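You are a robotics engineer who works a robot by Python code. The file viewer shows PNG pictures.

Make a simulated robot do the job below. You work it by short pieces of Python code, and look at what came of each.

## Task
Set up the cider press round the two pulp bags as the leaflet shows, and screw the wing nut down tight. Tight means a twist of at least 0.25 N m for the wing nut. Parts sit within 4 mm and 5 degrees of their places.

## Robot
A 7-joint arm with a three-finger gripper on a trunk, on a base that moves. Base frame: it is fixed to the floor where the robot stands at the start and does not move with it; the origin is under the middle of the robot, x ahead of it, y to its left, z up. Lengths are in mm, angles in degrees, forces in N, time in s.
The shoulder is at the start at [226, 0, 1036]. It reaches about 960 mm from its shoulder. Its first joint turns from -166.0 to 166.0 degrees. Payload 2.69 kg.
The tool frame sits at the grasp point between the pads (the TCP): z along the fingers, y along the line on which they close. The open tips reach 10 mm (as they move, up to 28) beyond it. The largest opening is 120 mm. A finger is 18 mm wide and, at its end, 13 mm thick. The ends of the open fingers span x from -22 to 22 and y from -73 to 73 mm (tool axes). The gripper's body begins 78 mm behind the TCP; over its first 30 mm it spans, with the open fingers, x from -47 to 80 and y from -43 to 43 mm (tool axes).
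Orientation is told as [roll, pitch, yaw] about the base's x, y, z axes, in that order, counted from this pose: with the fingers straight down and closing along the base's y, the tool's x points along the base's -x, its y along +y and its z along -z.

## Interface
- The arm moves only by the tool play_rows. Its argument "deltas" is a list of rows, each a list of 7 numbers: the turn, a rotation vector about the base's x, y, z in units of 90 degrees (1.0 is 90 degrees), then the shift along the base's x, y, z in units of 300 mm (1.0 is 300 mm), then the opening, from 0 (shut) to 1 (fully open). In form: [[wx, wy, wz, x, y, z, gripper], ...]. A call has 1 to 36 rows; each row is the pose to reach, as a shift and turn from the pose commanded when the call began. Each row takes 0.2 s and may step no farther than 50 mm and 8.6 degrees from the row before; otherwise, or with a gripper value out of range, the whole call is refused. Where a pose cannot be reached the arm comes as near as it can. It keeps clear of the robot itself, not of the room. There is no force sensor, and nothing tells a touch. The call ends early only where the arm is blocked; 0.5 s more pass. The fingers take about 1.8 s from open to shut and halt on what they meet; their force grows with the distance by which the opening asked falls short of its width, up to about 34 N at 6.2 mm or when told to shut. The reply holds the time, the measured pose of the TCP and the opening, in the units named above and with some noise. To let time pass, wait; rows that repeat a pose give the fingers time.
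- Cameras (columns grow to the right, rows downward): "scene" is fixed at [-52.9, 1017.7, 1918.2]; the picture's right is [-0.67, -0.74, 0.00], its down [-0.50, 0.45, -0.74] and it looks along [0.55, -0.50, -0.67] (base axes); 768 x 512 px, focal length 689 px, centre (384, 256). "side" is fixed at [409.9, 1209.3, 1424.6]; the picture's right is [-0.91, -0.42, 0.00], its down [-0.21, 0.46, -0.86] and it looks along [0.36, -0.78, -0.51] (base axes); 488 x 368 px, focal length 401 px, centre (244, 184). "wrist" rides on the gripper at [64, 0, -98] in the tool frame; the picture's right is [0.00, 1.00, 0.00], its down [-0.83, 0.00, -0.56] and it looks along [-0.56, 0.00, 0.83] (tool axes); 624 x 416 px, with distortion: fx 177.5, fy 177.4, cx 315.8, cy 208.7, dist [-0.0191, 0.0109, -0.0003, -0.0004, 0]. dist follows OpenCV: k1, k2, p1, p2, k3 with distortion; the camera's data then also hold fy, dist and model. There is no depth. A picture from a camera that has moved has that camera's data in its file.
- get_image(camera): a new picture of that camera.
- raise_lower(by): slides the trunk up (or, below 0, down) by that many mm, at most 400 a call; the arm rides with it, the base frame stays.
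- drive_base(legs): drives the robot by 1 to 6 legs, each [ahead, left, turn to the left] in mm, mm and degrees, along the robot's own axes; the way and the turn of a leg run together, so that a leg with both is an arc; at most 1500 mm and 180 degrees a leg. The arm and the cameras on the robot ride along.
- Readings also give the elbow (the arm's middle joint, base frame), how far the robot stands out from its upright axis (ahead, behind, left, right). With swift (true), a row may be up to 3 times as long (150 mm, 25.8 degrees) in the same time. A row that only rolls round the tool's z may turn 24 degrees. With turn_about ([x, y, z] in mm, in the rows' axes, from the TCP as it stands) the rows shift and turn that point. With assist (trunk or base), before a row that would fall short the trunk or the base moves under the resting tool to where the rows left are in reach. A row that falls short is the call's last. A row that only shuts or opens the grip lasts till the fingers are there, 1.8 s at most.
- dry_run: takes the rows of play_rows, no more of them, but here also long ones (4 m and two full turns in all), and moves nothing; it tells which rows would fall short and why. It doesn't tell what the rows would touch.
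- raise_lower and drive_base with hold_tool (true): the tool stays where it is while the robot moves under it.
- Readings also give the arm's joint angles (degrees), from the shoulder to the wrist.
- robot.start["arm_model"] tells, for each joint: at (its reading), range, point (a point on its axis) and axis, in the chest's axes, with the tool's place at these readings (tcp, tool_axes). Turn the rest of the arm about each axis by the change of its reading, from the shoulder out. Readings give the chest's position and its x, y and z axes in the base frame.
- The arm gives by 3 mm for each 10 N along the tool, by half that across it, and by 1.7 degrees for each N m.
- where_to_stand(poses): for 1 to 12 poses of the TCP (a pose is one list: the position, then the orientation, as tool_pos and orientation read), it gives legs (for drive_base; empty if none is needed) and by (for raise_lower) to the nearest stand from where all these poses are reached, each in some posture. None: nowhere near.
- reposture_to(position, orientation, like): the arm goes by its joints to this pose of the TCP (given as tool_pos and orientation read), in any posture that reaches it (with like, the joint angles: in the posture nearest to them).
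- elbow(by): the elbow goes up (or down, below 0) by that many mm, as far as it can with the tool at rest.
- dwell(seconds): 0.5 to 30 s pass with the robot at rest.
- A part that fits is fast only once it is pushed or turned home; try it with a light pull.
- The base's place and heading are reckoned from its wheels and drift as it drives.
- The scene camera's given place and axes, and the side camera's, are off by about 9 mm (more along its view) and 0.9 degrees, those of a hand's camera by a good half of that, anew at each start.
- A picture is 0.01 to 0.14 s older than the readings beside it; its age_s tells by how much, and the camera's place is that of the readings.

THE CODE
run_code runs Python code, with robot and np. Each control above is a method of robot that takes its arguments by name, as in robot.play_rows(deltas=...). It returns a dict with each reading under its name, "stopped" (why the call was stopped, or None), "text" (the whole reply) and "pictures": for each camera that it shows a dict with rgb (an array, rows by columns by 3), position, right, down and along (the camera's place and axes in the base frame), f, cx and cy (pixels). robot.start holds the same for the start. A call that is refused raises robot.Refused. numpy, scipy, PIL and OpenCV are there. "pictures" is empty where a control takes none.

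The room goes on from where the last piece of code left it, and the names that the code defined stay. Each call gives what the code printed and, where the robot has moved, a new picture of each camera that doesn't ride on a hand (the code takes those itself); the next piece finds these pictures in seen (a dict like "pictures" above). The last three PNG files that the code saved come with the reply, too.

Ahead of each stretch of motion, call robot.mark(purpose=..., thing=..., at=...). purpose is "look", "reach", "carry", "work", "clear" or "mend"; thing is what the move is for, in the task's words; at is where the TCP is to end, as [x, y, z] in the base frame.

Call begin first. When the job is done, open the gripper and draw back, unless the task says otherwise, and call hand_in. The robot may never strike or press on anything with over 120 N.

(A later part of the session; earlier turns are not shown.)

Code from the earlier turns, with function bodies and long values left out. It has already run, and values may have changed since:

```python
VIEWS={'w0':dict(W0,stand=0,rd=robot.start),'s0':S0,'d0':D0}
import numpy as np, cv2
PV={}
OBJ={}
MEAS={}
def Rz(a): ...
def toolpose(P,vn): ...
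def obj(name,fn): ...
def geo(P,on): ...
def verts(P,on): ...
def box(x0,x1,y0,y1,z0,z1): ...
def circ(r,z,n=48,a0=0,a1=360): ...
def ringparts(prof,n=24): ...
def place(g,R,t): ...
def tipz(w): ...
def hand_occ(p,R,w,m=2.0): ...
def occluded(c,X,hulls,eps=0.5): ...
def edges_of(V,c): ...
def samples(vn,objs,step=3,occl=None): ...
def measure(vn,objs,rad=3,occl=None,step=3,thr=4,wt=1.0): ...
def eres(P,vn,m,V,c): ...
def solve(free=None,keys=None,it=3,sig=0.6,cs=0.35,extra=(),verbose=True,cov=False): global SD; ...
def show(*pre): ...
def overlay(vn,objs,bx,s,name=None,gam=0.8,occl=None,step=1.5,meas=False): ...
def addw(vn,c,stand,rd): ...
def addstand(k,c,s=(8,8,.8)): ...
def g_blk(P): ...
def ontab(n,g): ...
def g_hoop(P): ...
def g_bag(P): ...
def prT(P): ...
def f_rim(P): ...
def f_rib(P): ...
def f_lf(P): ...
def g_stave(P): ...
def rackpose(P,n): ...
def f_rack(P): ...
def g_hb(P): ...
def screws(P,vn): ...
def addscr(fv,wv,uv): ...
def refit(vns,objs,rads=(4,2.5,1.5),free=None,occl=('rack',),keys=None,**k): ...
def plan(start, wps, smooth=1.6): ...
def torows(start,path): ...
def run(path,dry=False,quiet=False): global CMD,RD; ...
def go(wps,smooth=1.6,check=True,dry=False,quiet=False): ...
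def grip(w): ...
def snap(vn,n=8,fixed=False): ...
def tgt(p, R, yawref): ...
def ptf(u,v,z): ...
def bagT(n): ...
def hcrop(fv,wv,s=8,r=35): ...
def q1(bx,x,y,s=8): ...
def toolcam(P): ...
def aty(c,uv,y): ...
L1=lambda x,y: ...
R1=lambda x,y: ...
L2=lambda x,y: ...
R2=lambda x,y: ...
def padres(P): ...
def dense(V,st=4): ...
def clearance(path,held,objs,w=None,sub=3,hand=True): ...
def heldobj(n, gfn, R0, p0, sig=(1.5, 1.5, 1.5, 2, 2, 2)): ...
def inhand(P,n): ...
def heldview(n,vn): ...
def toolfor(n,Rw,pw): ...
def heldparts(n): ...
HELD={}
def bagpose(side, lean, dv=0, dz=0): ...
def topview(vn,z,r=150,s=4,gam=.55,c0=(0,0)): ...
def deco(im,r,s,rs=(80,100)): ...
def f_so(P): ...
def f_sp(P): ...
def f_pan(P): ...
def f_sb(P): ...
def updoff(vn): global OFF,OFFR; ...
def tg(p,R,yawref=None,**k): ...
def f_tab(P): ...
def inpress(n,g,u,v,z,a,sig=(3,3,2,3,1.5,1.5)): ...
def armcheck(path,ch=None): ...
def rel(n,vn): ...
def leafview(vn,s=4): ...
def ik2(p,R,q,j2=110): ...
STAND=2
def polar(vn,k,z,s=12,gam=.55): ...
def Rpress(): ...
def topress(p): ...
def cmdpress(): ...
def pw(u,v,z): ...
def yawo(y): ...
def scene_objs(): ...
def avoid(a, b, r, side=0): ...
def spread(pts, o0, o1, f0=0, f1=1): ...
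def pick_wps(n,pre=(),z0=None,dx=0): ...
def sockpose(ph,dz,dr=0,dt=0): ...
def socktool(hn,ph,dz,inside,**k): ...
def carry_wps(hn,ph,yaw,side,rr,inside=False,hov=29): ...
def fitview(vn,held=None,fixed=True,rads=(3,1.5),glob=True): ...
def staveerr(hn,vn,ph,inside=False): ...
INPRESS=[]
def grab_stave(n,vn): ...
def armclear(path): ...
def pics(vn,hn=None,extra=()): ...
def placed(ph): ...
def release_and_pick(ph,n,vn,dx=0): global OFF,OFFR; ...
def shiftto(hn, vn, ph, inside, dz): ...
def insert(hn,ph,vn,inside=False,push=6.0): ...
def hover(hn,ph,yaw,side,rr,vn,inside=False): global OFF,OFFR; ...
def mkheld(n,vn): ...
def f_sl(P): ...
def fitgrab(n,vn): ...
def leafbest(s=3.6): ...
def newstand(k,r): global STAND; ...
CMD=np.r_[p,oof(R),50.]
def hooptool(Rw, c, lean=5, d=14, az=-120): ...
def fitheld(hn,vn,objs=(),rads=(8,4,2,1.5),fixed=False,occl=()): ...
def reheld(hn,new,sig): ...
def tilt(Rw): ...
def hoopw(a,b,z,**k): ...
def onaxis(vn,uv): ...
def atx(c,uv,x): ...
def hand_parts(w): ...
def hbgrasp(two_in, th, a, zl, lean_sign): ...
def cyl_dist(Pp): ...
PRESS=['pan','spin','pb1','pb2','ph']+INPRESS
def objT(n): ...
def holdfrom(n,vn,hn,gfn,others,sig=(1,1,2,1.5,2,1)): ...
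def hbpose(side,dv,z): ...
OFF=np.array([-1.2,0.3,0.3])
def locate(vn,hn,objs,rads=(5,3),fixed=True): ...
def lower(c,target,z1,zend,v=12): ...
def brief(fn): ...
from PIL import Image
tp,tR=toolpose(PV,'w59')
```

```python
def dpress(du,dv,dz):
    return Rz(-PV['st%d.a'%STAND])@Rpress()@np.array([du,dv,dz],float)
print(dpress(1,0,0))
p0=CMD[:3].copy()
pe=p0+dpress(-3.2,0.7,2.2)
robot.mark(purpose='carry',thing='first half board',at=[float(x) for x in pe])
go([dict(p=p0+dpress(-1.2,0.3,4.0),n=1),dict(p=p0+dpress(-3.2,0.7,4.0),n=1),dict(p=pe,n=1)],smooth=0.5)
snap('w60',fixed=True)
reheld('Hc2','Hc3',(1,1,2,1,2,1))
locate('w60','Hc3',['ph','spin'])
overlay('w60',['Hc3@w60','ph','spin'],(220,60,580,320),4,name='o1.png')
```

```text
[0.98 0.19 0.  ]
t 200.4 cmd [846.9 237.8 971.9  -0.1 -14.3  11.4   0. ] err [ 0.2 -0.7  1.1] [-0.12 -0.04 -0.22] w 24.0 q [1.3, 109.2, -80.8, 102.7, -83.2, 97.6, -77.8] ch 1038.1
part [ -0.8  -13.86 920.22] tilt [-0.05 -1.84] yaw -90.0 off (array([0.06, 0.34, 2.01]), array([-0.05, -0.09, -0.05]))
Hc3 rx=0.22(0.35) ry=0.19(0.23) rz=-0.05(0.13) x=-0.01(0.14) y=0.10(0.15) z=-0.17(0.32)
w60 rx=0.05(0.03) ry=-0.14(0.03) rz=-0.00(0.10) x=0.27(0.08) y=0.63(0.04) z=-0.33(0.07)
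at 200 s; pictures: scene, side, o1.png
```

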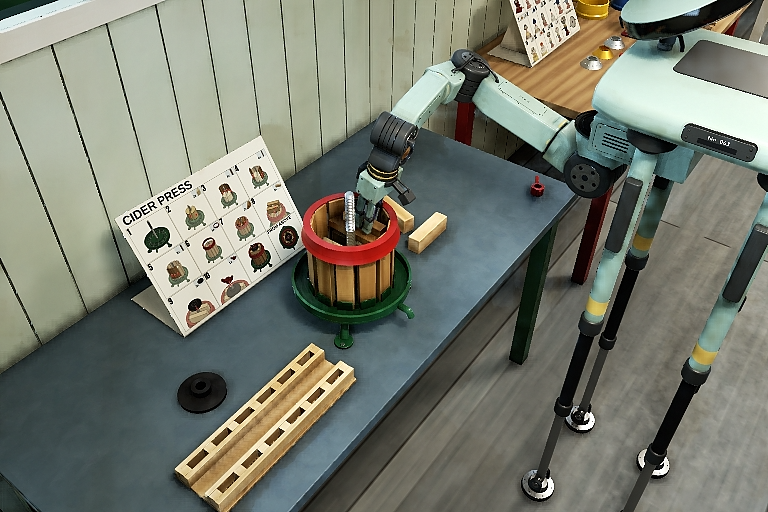

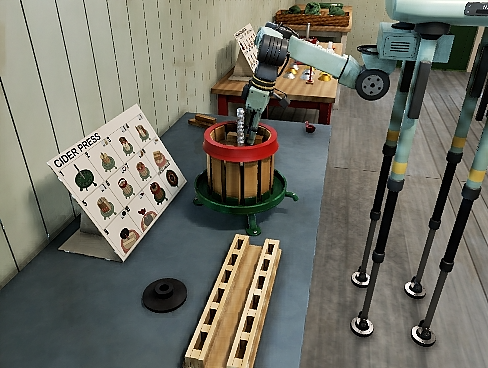

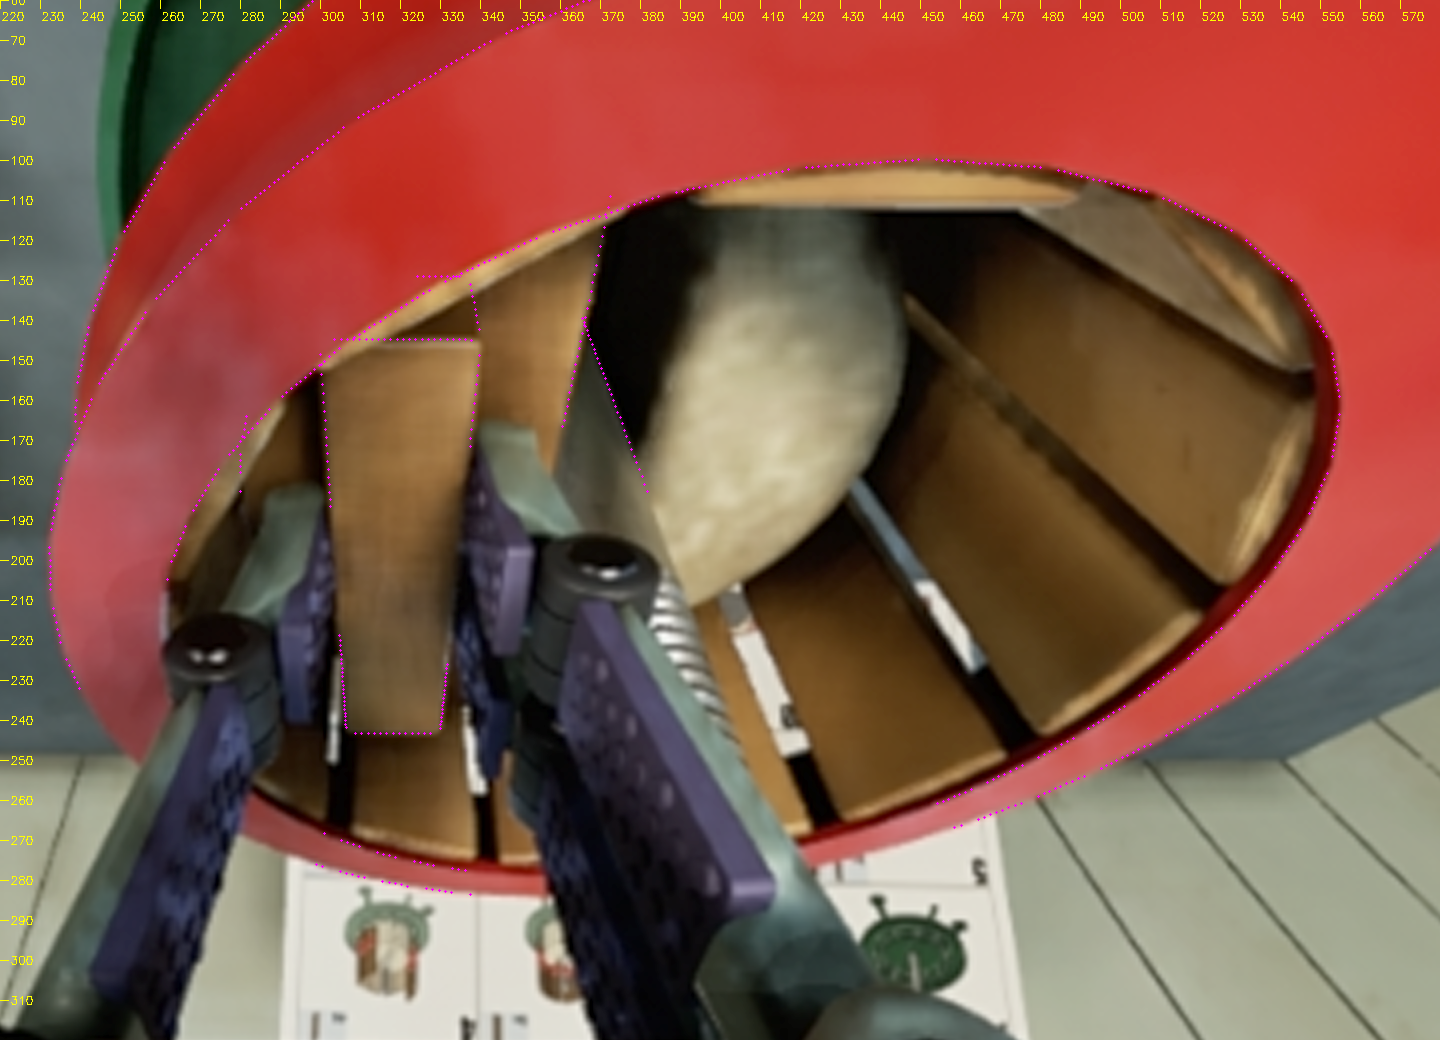

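```python
p0=CMD[:3].copy()
pe=p0+dpress(0.4,1.5,0.4)
go([dict(p=pe,n=1)],smooth=0.5)
robot.mark(purpose='clear',thing='first half board',at=[float(x) for x in pe+np.array([0,0,90])])
grip(27.6)
snap('w61',fixed=True)
reheld('Hc3','Hc4',(2,2,2,2,2,3))
locate('w61','Hc4',['ph','spin'])
overlay('w61',['Hc4@w61','ph','spin'],(220,60,580,320),4,name='o1.png')
```

```text
t 200.9 cmd [847.  239.3 972.3  -0.1 -14.3  11.4   0. ] err [0.1 1.3 1.7] [ 0.05  0.1  -0.07] w 24.0 q [1.1, 109.2, -80.8, 102.4, -83.1, 97.6, -77.9] ch 1038.1
t 201.5 cmd [847.  239.3 972.3  -0.1 -14.3  11.4  27.6] err [0.4 1.7 1.3] [-0.06  0.18 -0.1 ] w 27.7 q [1.0, 109.1, -80.9, 102.4, -83.2, 97.5, -78.0] ch 1038.1
part [ -1.28 -12.15 918.55] tilt [-0.35 -0.4 ] yaw -89.88 off (array([0.03, 0.89, 1.06]), array([-0.06,  0.05,  0.02]))
Hc4 rx=0.29(0.35) ry=1.31(0.22) rz=-0.12(0.12) x=-0.30(0.14) y=-0.07(0.14) z=0.72(0.33)
w61 rx=0.04(0.03) ry=-0.11(0.03) rz=-0.01(0.10) x=0.45(0.08) y=-0.61(0.04) z=-0.42(0.07)
at 202 s; pictures: scene, side, o1.png
```

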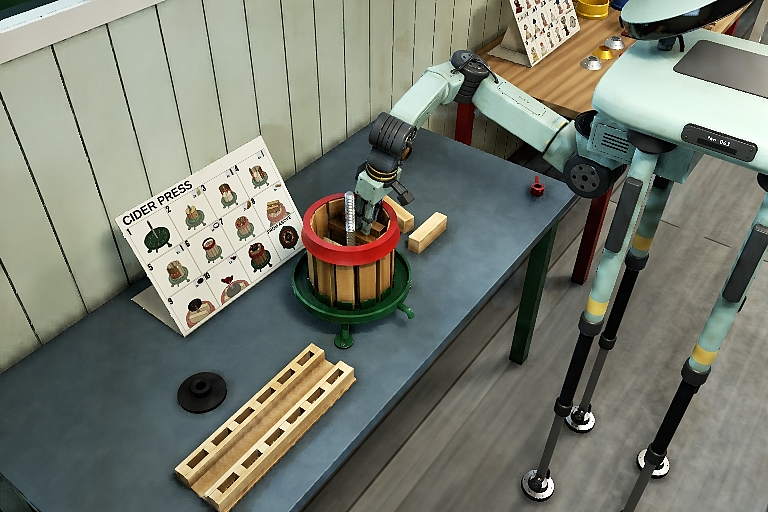

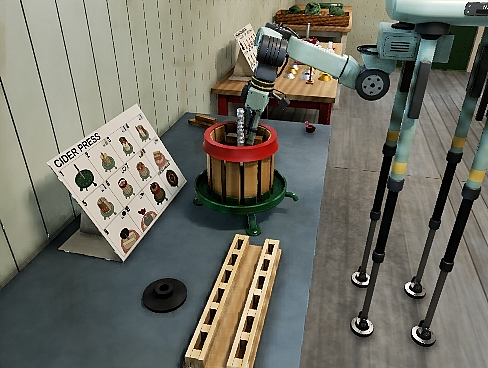

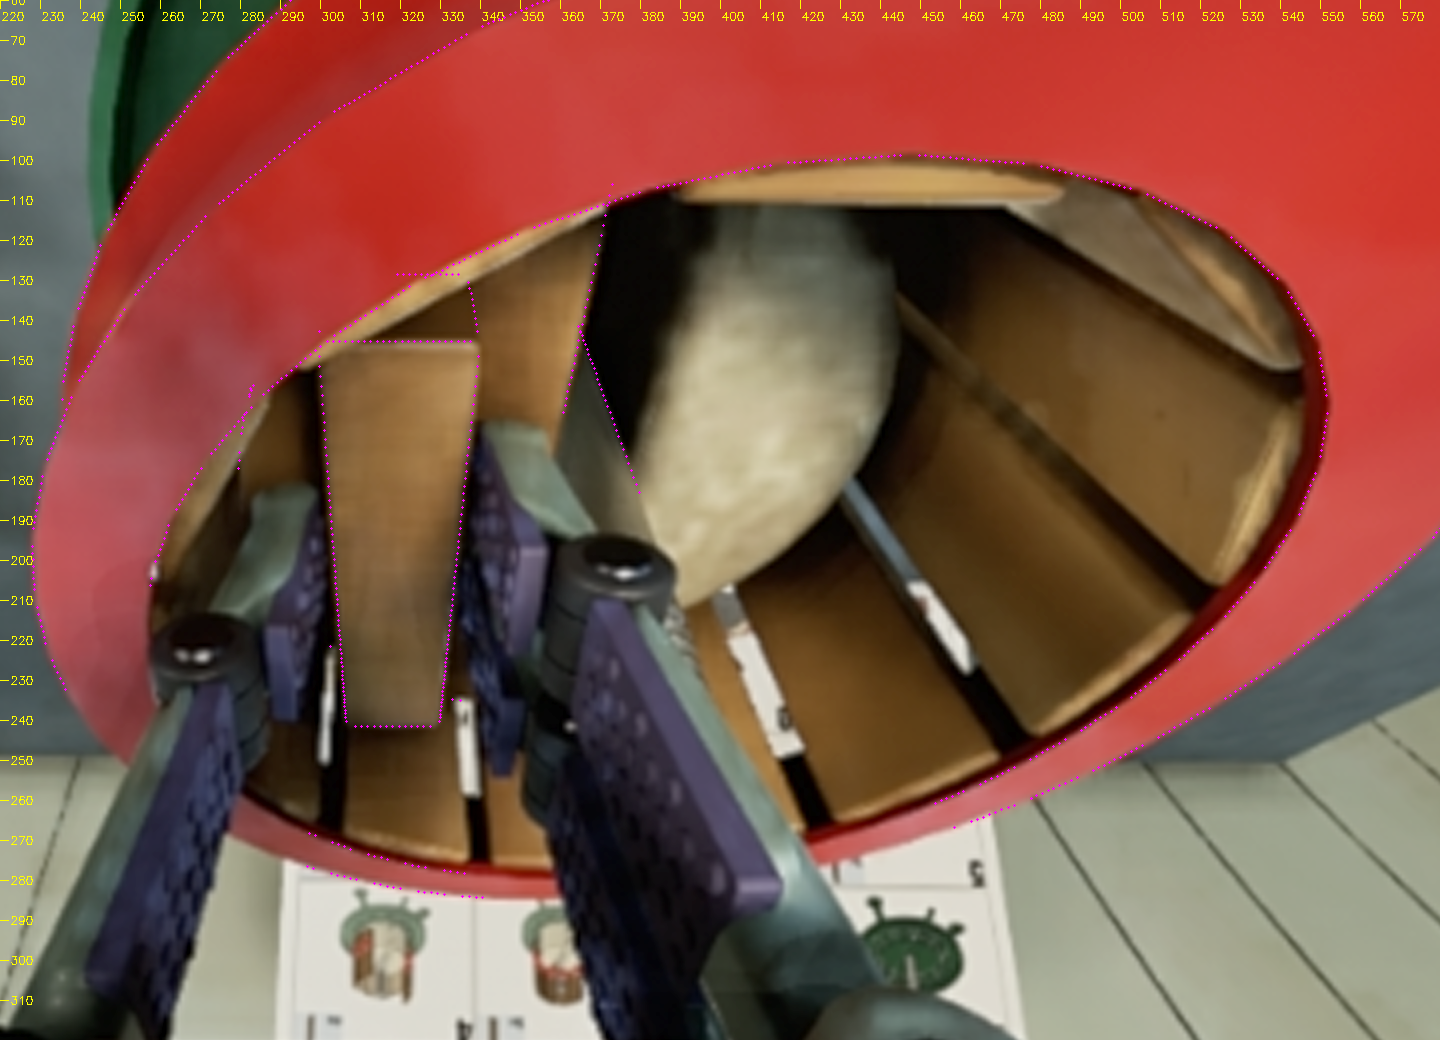

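```python
Rh,ph_=inhand(PV,'Hc4'); tp,tR=toolpose(PV,'w61'); c=topress(tp+tR@ph_); print(c)
inpress('q1',g_hb,c[0],c[1],c[2]-PV['pr.zf'],-89.9,(1,1,1,1,0.7,0.7))
PRESS.append('q1')
overlay('w61',['q1','h2','k1','k2'],(60,60,400,280),4,name='o1.png')
for rad in (3,2):
    for vn in ['w59','w61']:
        measure(vn,['h2'],rad=rad)
    solve(free=['h2.x','h2.y','h2.a'],keys=[k for k in MEAS if k[1]=='h2'],verbose=False)
    show('h2')
print([k for k in MEAS if k[1]=='h2'])
pg_,Rg_=hbgrasp(1,15,6,6,-1)
Rb,tb=objT('h2'); P2=tb+Rb@pg_; R2=Rb@Rg_
w=tg(P2,R2); print(w, topress(P2))
print(hbpose(1,13,918.5))
Rw,tw=hbpose(1,13,918.5)
w2=tg(tw+Rw@pg_,Rw@Rg_,yawref=-170); print(w2, topress(tw+Rw@pg_))
```

```text
[ -1.28 -12.15 918.55]
h2 x=1272.35(0.09) y=-224.10(0.05) a=-98.93(0.09)
h2 x=1272.35(0.09) y=-224.10(0.05) a=-98.93(0.09)
[('s0', 'h2'), ('d0', 'h2'), ('w0', 'h2'), ('w1', 'h2'), ('w6', 'h2'), ('w7', 'h2'), ('w59', 'h2'), ('w61', 'h2')]
{'p': array([1264.21, -252.86,  793.29]), 'o': array([  0.07, -15.04,  -9.07])} [ 299.73 -607.86  794.35]
(array([[-0.2 , -0.98,  0.  ],
       [ 0.98, -0.2 ,  0.  ],
       [ 0.  ,  0.  ,  1.  ]]), array([838.7 , 296.15, 918.5 ]))
{'p': array([856.19, 332.11, 972.58]), 'o': array([  -0.05,  -14.94, -168.8 ])} [ 13.18  45.26 973.64]
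at 202 s; pictures: o1.png
```

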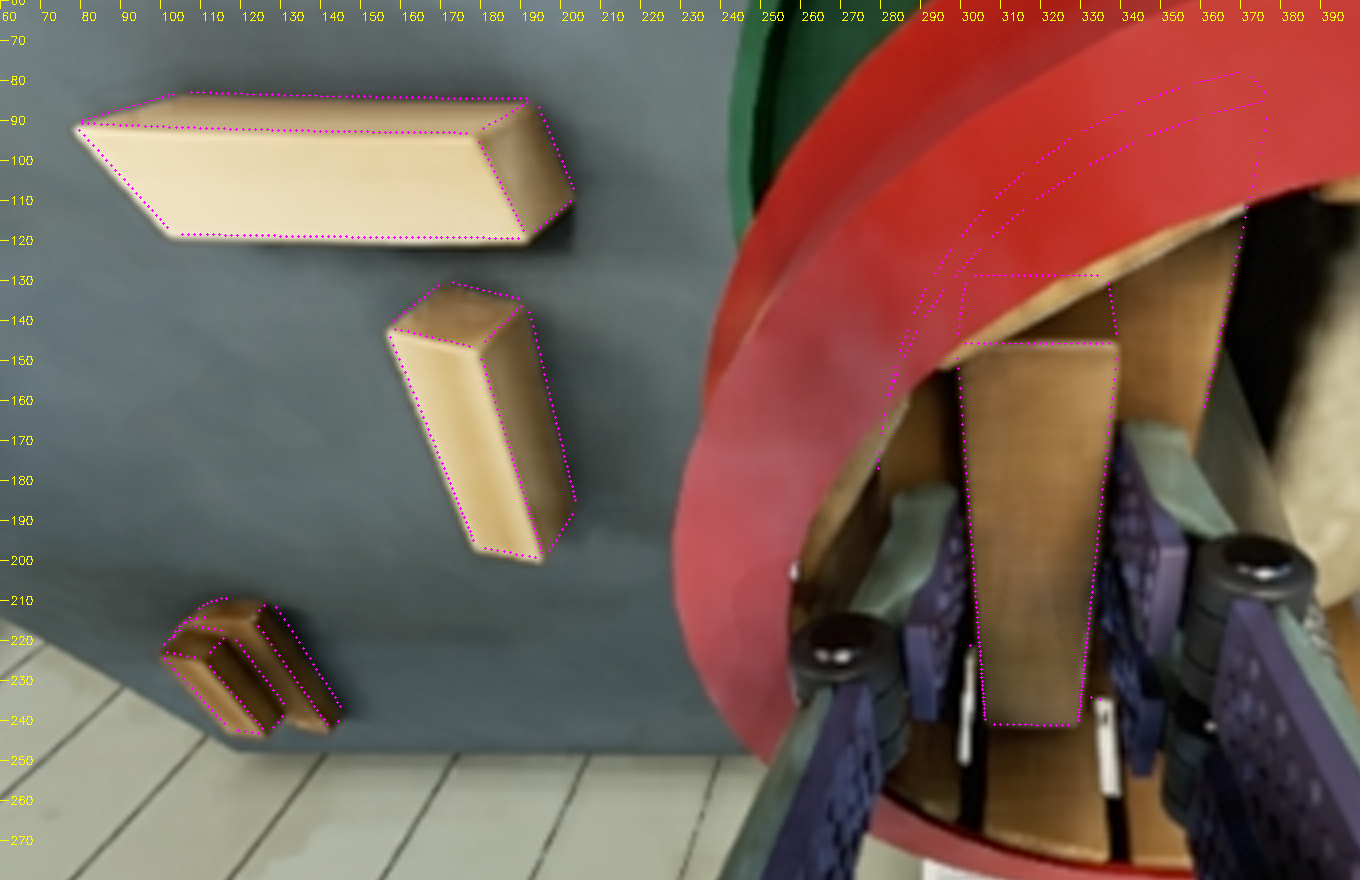

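```python
p0=CMD[:3].copy()
wh=tg(P2+np.array([0,0,55])-R2[:,2]*10,R2)
wps=[dict(p=p0+dpress(-1,-0.7,18),v=14),dict(p=p0+dpress(-3,-5,52),v=25),dict(p=p0+dpress(10,-50,72),v=40),
     dict(p=p0+dpress(80,-200,50),o=[0,-14.6,4],g=38),dict(p=wh['p']+np.array([-25,50,45]),o=wh['o'],g=50),dict(p=wh['p'],o=wh['o'],g=50,v=35)]
path=plan(CMD,wps)
print(len(path)); print(clearance(path,[],PRESS+['h2','k1','k2']))
print(run(np.vstack([path,np.r_[w['p'],w['o'],50]]),dry=True))
print(armclear(path))
```

```text
20
{('hand', 'pb1'): (20.3, 0.0), ('hand', 'ph'): (4.2, 0.0), ('hand', 'p300'): (17.2, 3.3), ('hand', 'p270'): (5.5, 3.0), ('hand', 'p240'): (4.6, 0.0), ('hand', 'p210'): (23.1, 0.3), ('hand', 'q1'): (1.8, 2.0), ('hand', 'spin'): (0.4, 0.0)}
every row is in reach
((118, 0, [-20.0, -400.0, 1164.0]), [51.0, 90.0, -83.0, 73.0, -101.0, 85.0, -138.0])
at 202 s; pictures: scene, side
```

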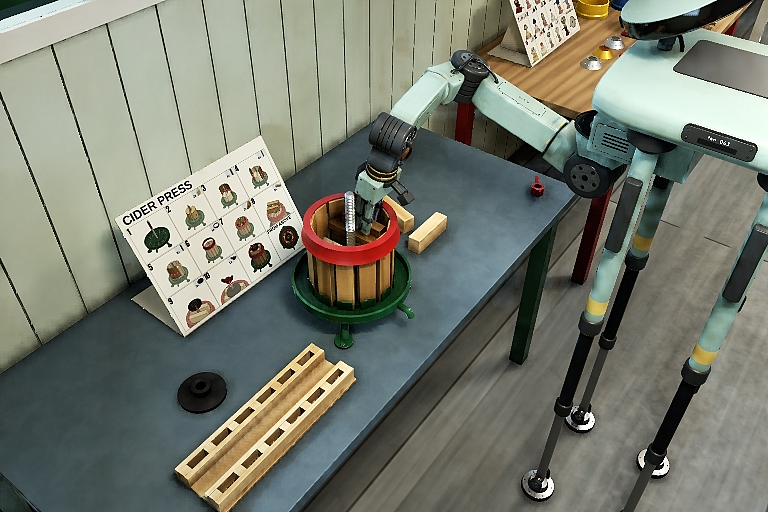

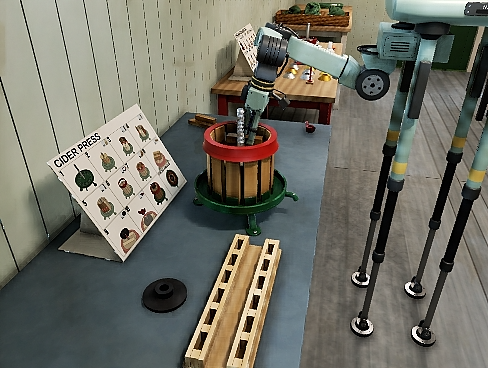

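```python
run(path[:4])
robot.mark(purpose='reach',thing='second half board',at=[float(x) for x in w['p']])
run(path[4:])
snap('w62',fixed=True)
for rad in (6,3,2):
    measure('w62',['h2'],rad=rad)
    solve(free=['h2.x','h2.y','h2.a'],keys=[('w62','h2')],verbose=False)
show('h2'); print(updoff('w62'))
overlay('w62',['h2'],(160,60,480,300),4,name='o1.png')
```

```text
t 202.8 cmd [ 854.1  216.4 1032.    -0.1  -14.3   11.4   27.6] err [0.6 1.7 0.7] [ 0.03  0.19 -0.07] w 27.7 q [4.5, 113.1, -74.8, 101.0, -78.3, 101.7, -81.1] ch 1038.1
t 206.4 cmd [1261.7 -252.5  858.     0.1  -15.    -9.1   50. ] err [ 1.2 -1.5  0.2] [ 0.1  -0.18  0.1 ] w 49.5 q [51.4, 92.9, -86.6, 72.9, -98.2, 82.5, -138.0] ch 1037.9
h2 x=1273.05(0.10) y=-223.35(0.08) a=-99.01(0.11)
(array([ 0.83, -1.06,  0.4 ]), array([ 0.08, -0.14,  0.23]))
at 206 s; pictures: scene, side, o1.png
```

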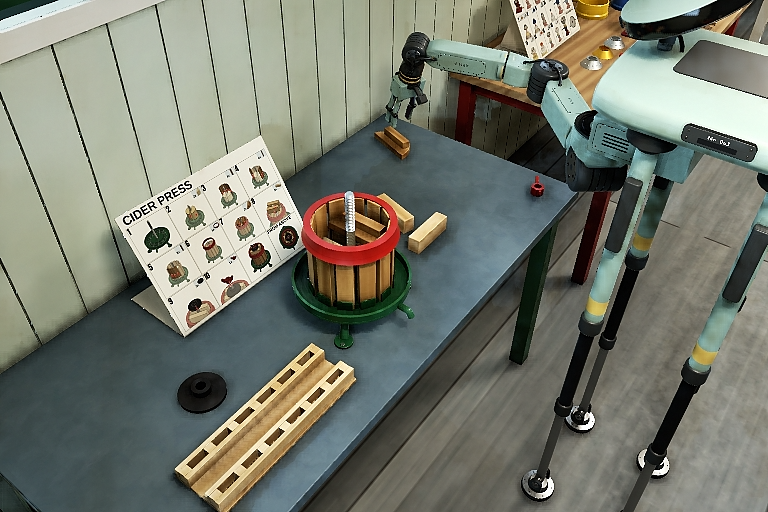

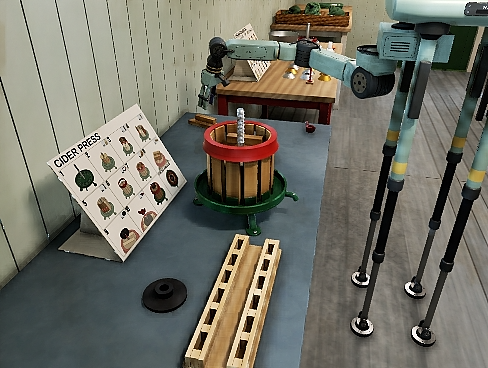

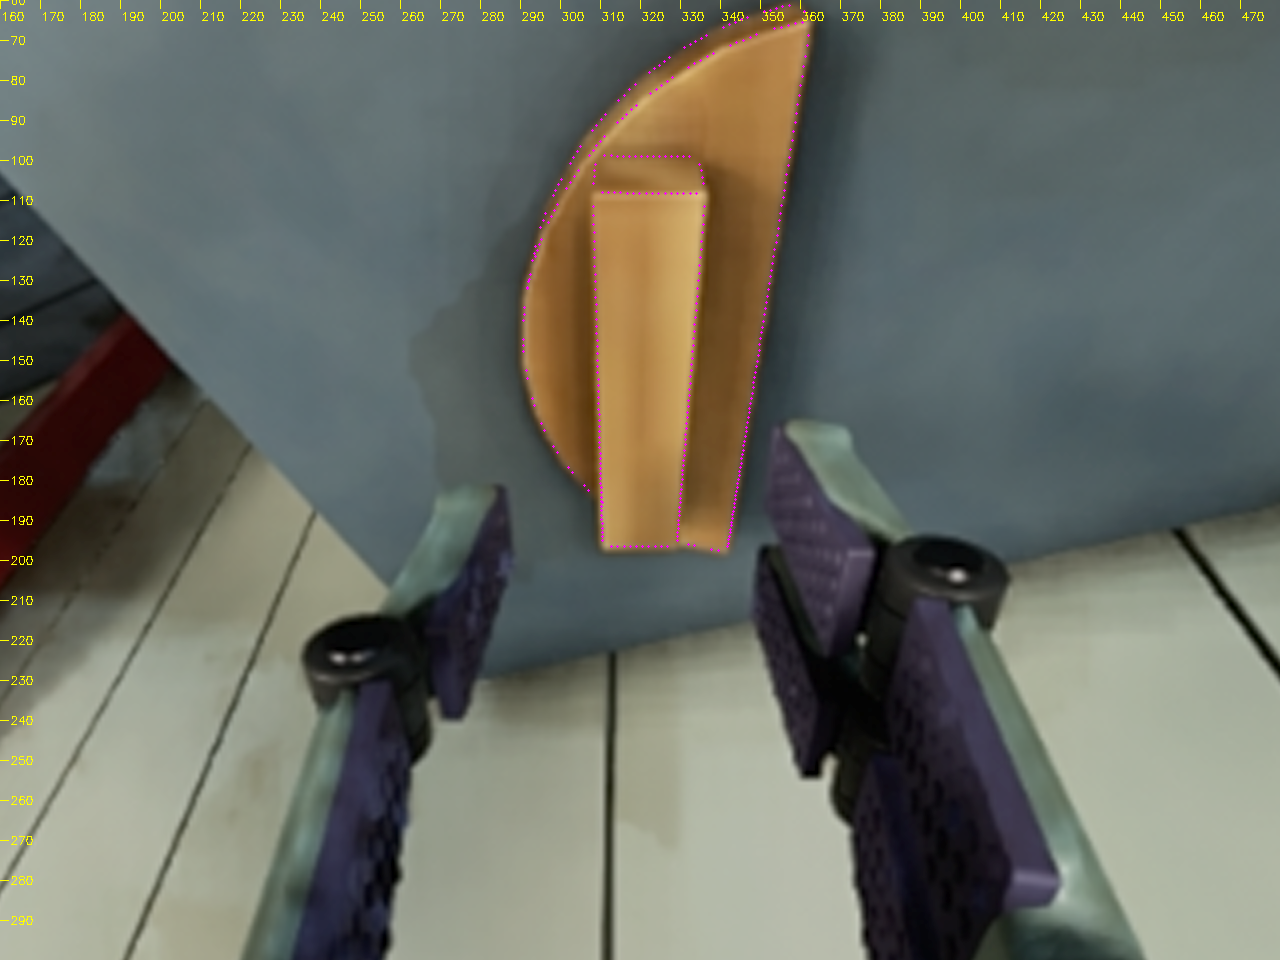

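```python
Rb,tb=objT('h2'); P2=tb+Rb@pg_; R2=Rb@Rg_
w=tg(P2,R2)
robot.mark(purpose='reach',thing='second half board',at=[float(x) for x in w['p']])
wps=[dict(p=w['p']+np.array([0,0,22]),o=w['o'],g=42,v=25),dict(p=w['p'],o=w['o'],g=36,v=12)]
path=plan(CMD,wps); print(clearance(path,[],['h2']))
run(path); grip(0)
snap('w63',fixed=True)
holdfrom('h2','w63','Hd',g_hb,[])
overlay('w63',['Hd@w63'],(180,40,480,290),4,name='o1.png')
```

```text
{('hand', 'h2'): (5.0, 6.0)}
t 208.4 cmd [1264.1 -250.1  794.    -0.1  -14.9   -9.3   36. ] err [-0.2  0.4  0.9] [ 0.19 -0.05 -0.14] w 35.8 q [50.8, 89.1, -90.1, 72.8, -101.2, 78.7, -136.4] ch 1030.4
t 209.9 cmd [1264.1 -250.1  794.    -0.1  -14.9   -9.3    0. ] err [ 0.1  0.5 -1. ] [ 0.1  -0.04 -0.17] w 24.2 q [50.8, 89.0, -90.1, 72.8, -101.2, 78.6, -136.4] ch 1030.4
off (array([-0.75,  0.52, -0.36]), array([ 0.05, -0.01, -0.02])) part [ 324.43 -580.57  740.28] [ 0.06 -0.72] was [ 324.09 -581.56  739.21]
Hd rx=-0.19(0.25) ry=-0.65(0.15) rz=0.50(0.09) x=0.66(0.09) y=0.86(0.14) z=-0.93(0.23)
at 210 s; pictures: scene, side, o1.png
```

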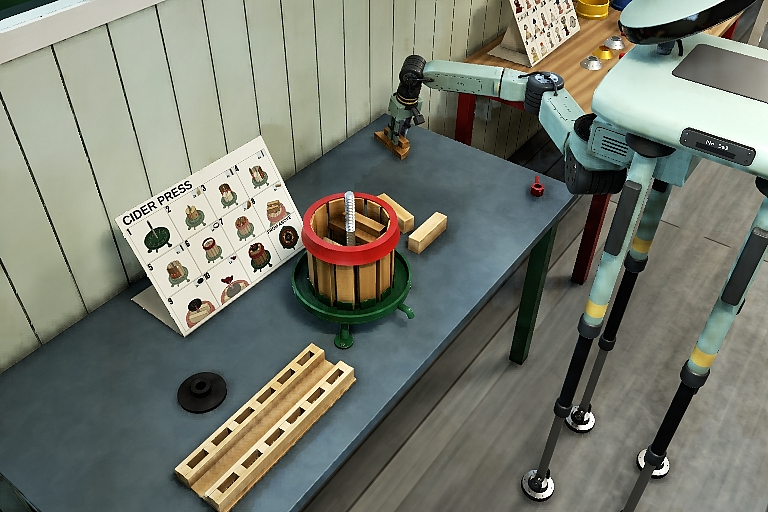

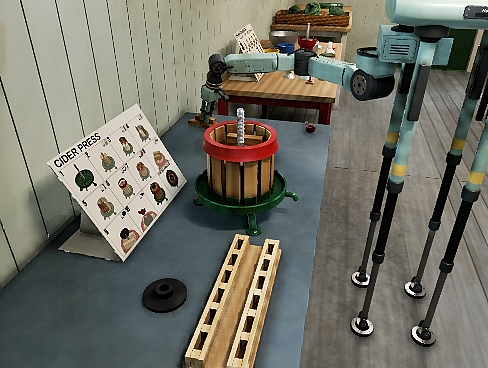

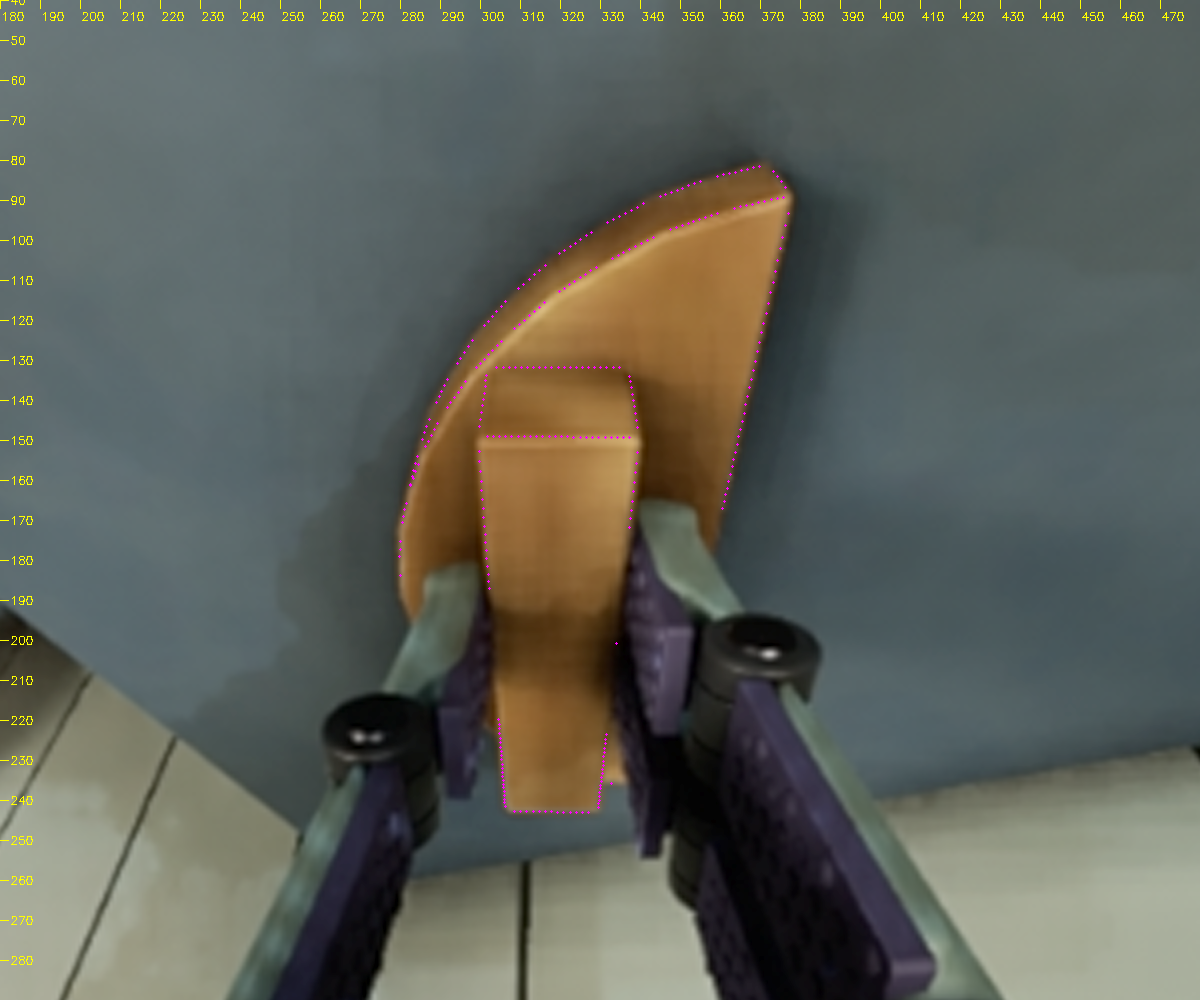

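```python
def heldtarget(hn,Rw,pw_,yawref=None,**k):
    out=toolfor(hn,Rw,pw_)
    a,b=out
    if np.ndim(a)==2: R,p=a,b
    else: p,R=a,b
    return tg(p,R,yawref=yawref,**k)
OFF0=OFF.copy()
Rw,tw=hbpose(1,18,991)
wh=heldtarget('Hd',Rw,tw,yawref=-170)
print(wh)
p0=CMD[:3].copy(); o0=CMD[3:6].copy()
pts=[p0+np.array([-3,3,35]),p0+np.array([-50,70,150]),wh['p']+dpress(110,-260,55),wh['p']+dpress(25,-120,92),wh['p']+dpress(0,-15,92),wh['p']+dpress(0,12,65),wh['p']+dpress(0,6,25),wh['p']]
fr=[0,0.16,0.62,0.88,1,1,1,1]
vs=[20,46,46,46,40,30,25,15]
wps=[dict(p=p,o=o0+(wh['o']-o0)*f,v=v) for p,f,v in zip(pts,fr,vs)]
path=plan(CMD,wps); print(len(path))
print(clearance(path,heldparts('Hd'),PRESS+['k1','k2'],w=24))
print(run(path,dry=True)); print(armclear(path))
```

```text
{'p': array([ 857.  ,  337.13, 1045.01]), 'o': array([  -0.32,  -14.25, -168.5 ])}
28
{('held', 'spin'): (7.7, 28.0), ('hand', 'spin'): (11.0, 28.0), ('held', 'ph'): (8.5, 28.0), ('held', 'p30'): (12.2, 28.0), ('held', 'p60'): (12.2, 28.0), ('held', 'p90'): (12.0, 28.0), ('held', 'p180'): (12.1, 28.0), ('held', 'p150'): (12.5, 28.0), ('held', 'p120'): (11.8, 28.0), ('held', 'p0'): (12.5, 28.0), ('hand', 'ph'): (27.4, 28.0), ('hand', 'p60'): (28.9, 28.0)}
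would fall short: row 15, 16, 17, 18, 19, 20, 21, 22 (row 15: joint 2, 6 at its end (1 is at the shoulder); short by 41.0 mm and 8.0 degrees; another posture of the arm reaches the last pose; with assist the robot looks for a place from which the rows are in reach)
((153, 27, [-88.0, -270.0, 1213.0]), [-25.0, 123.0, -114.0, 48.0, -37.0, 101.0, 69.0])
at 210 s; pictures: scene, side
```

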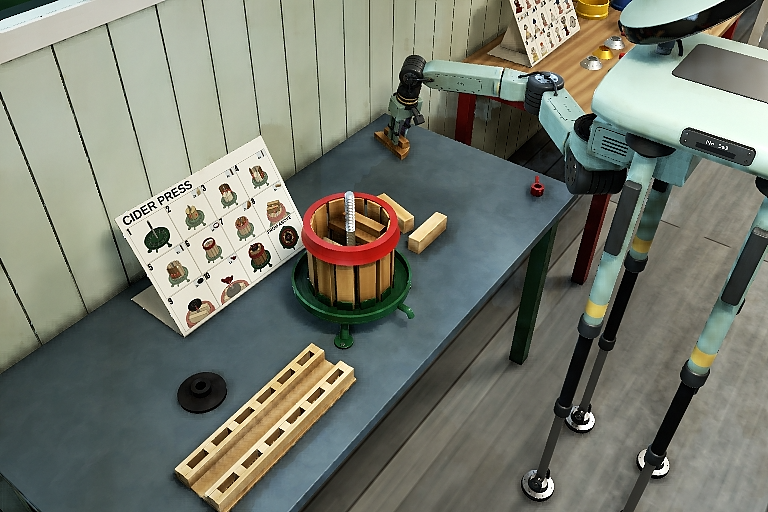

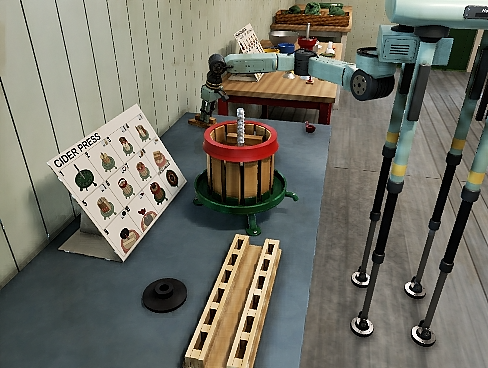

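```python
def around(az,r,z):
    # board with flat edge facing the spindle, at azimuth az (press frame)
    Rp_=Rpress()@Rz(az); t=pw(r*np.cos(np.radians(az)),r*np.sin(np.radians(az)),z)
    return Rp_,t
print(around(90,18,991),hbpose(1,18,991))
seq=[(-115,190,975),(-145,75,1008),(-180,45,1010),(-215,38,1008),(-245,30,1003),(-270,22,997),(-270,18,991)]
wps=[dict(p=p0+np.array([-3,3,35]),v=20),dict(p=p0+np.array([-70,60,120]),o=o0+np.array([0,0,-3]))]
yr=-20
for az,r,z in seq:
    R_,t_=around(az,r,z); q=heldtarget('Hd',R_,t_,yawref=yr); yr=q['o'][2]; wps.append(q)
wps[-1]['v']=10
for q in wps: print(q)
path=plan(CMD,wps); print(len(path))
print(clearance(path,heldparts('Hd'),PRESS+['k1','k2'],w=24))
print(run(path,dry=True)); print(armclear(path))
```

```text
(array([[-0.2 , -0.98,  0.  ],
       [ 0.98, -0.2 ,  0.  ],
       [ 0.  ,  0.  ,  1.  ]]), array([849.33, 303.17, 991.36])) (array([[-0.2 , -0.98,  0.  ],
       [ 0.98, -0.2 ,  0.  ],
       [ 0.  ,  0.  ,  1.  ]]), array([837.72, 301.05, 991.  ]))
{'p': array([1261.07, -247.15,  828.95]), 'v': 20}
{'p': array([1194.07, -190.15,  913.95]), 'o': array([ -0.11, -14.88, -12.3 ])}
{'p': array([ 797.5 ,   75.64, 1029.37]), 'o': array([ -0.43, -14.23, -13.48])}
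{'p': array([ 780.2 ,  220.37, 1062.37]), 'o': array([ -0.42, -14.26, -43.48])}
{'p': array([ 786.3 ,  286.61, 1064.37]), 'o': array([ -0.39, -14.28, -78.49])}
{'p': array([ 806.25,  328.76, 1062.37]), 'o': array([  -0.36,  -14.28, -113.49])}
{'p': array([ 839.33,  345.87, 1057.37]), 'o': array([  -0.33,  -14.27, -143.5 ])}
{'p': array([ 867.84,  343.16, 1051.37]), 'o': array([  -0.32,  -14.25, -168.5 ])}
{'p': array([ 868.61,  339.23, 1045.37]), 'o': array([  -0.32,  -14.25, -168.5 ]), 'v': 10}
37
{('held', 'ph'): (8.9, 37.0), ('hand', 'ph'): (25.0, 37.0), ('held', 'p270'): (18.7, 18.7), ('held', 'p240'): (15.6, 18.3), ('held', 'p210'): (15.4, 18.3), ('held', 'p180'): (13.9, 36.7), ('held', 'p150'): (12.8, 37.0), ('held', 'p120'): (12.2, 37.0), ('hand', 'spin'): (11.7, 37.0), ('held', 'spin'): (7.5, 37.0), ('held', 'p90'): (12.4, 37.0), ('held', 'p60'): (12.6, 37.0), ('held', 'p30'): (12.5, 37.0), ('held', 'p0'): (12.8, 37.0), ('hand', 'p30'): (29.1, 37.0), ('hand', 'p60'): (28.3, 37.0)}
every row is in reach
((142, 32, [-96.0, -234.0, 1187.0]), [-24.0, 118.0, -104.0, 44.0, -47.0, 105.0, 70.0])
at 210 s; pictures: scene, side
```

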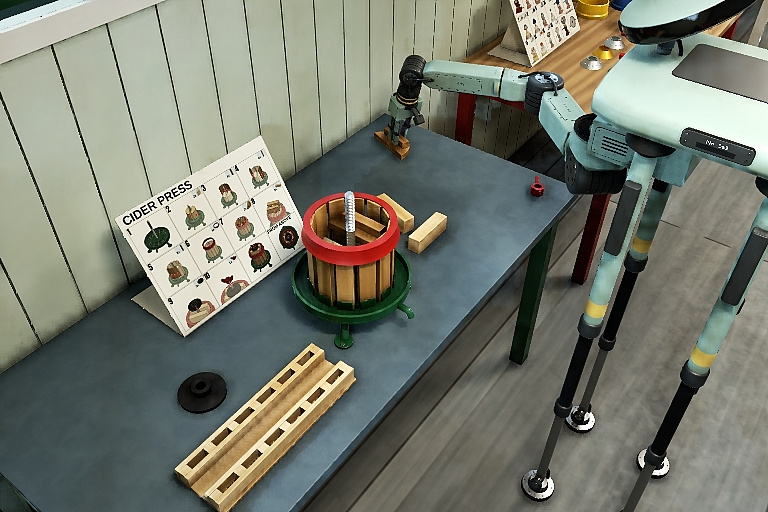

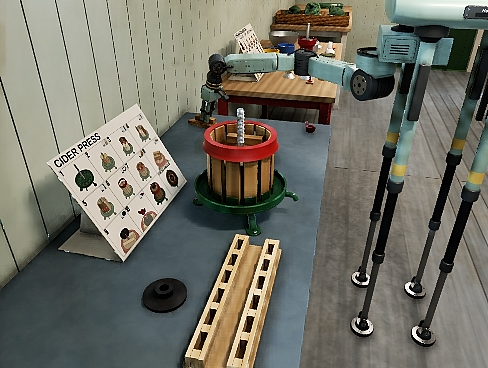

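```python
print(ptf(0,18,991))
def around(az,r,z,ya=None):
    Rp_=Rpress()@Rz(az if ya is None else ya); t=ptf(r*np.cos(np.radians(az)),r*np.sin(np.radians(az)),z)
    return Rp_,t
seq=[(-100,235,985,-155),(-140,105,1012,-178),(-185,50,1010,-200),(-220,40,1008,-222),(-248,32,1003,-248),(-268,23,997,-270),(-270,18,991,-270)]
wps=[dict(p=p0+np.array([-3,3,35]),v=20),dict(p=p0+np.array([-70,60,120]),o=o0+np.array([0,0,-12]))]
yr=-30
for az,r,z,ya in seq:
    R_,t_=around(az,r,z,ya); q=heldtarget('Hd',R_,t_,yawref=yr); yr=q['o'][2]; wps.append(q)
wps[-1]['v']=10
print(wps[-1])
path=plan(CMD,wps); print(len(path))
print(clearance(path,heldparts('Hd'),PRESS+['k1','k2'],w=24))
print(clearance(path[:-3],heldparts('Hd'),['spin','ph'],w=24))
print(run(path,dry=True)); print(armclear(path))
```

```text
[837.72 301.05 991.  ]
{'p': array([ 857.  ,  337.13, 1045.01]), 'o': array([  -0.32,  -14.25, -168.5 ]), 'v': 10}
32
{('held', 'ph'): (8.5, 32.0), ('held', 'p240'): (18.7, 17.0), ('held', 'p210'): (18.5, 17.0), ('held', 'p180'): (12.1, 32.0), ('held', 'p120'): (11.8, 32.0), ('held', 'p90'): (12.0, 32.0), ('held', 'spin'): (7.7, 32.0), ('held', 'p60'): (12.2, 32.0), ('held', 'p150'): (12.5, 32.0), ('hand', 'spin'): (11.0, 32.0), ('held', 'p30'): (12.2, 32.0), ('held', 'p0'): (12.5, 32.0), ('hand', 'ph'): (27.4, 32.0), ('hand', 'p60'): (28.9, 32.0)}
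{('held', 'ph'): (14.8, 17.0), ('held', 'spin'): (16.7, 29.0), ('hand', 'spin'): (19.3, 29.0)}
every row is in reach
((142, 27, [-93.0, -238.0, 1188.0]), [-23.0, 118.0, -101.0, 48.0, -48.0, 105.0, 73.0])
at 210 s; pictures: scene, side
```

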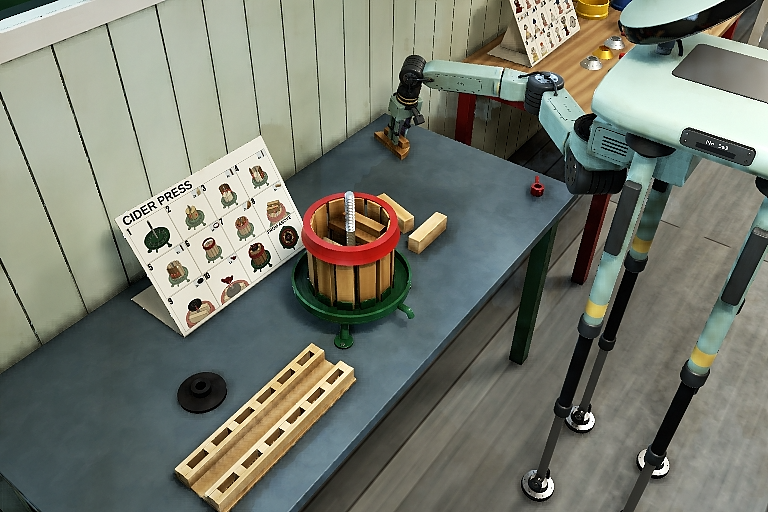

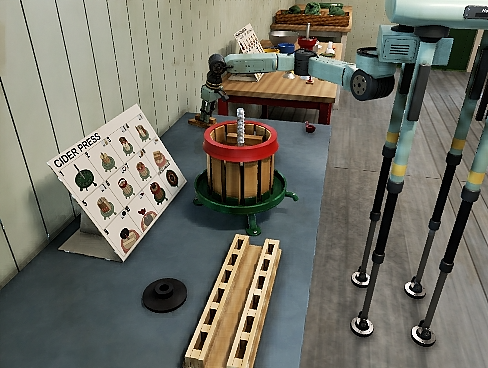

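```python
wps[2]['p'][2]+=14
path=plan(CMD,wps)
print(clearance(path[:-3],heldparts('Hd'),['spin','ph'],w=24))
Rw,tw=hbpose(1,12.5,918.5); we=heldtarget('Hd',Rw,tw,yawref=-170)
t_=run(np.vstack([path,np.r_[we['p'],we['o'],0]]),dry=True); print(t_)
assert 'every row' in t_
robot.mark(purpose='carry',thing='second half board',at=[float(x) for x in we['p']])
run(path)
snap('w64',fixed=True)
reheld('Hd','Hd1',(0.7,1.5,0.7,0.5,0.5,0.7))
c=locate('w64','Hd1',['ph','spin','q1'])
overlay('w64',['Hd1@w64','ph','spin','q1'],(160,20,560,320),3.5,name='o1.png')
```

```text
{('held', 'ph'): (17.7, 29.0), ('held', 'spin'): (16.7, 29.0), ('hand', 'spin'): (19.3, 29.0)}
every row is in reach
t 216.6 cmd [ 857.   337.1 1045.    -0.3  -14.3 -168.5    0. ] err [1.8 1.1 1.6] [ 0.05  0.16 -0.32] w 24.2 q [-23.0, 116.1, -98.2, 46.8, -51.1, 106.1, 73.9] ch 1030.8
part [  3.65  18.72 992.87] tilt [ 0.38 -1.28] yaw 90.05 off (array([2.19, 1.69, 1.28]), array([ 0.07,  0.12, -0.13]))
Hd1 rx=0.29(0.23) ry=1.41(0.16) rz=-0.24(0.09) x=-0.85(0.09) y=0.20(0.13) z=-0.55(0.20)
w64 rx=-0.07(0.06) ry=-0.01(0.06) rz=0.00(0.08) x=0.67(0.13) y=0.27(0.11) z=-0.54(0.15)
at 217 s; pictures: scene, side, o1.png
```

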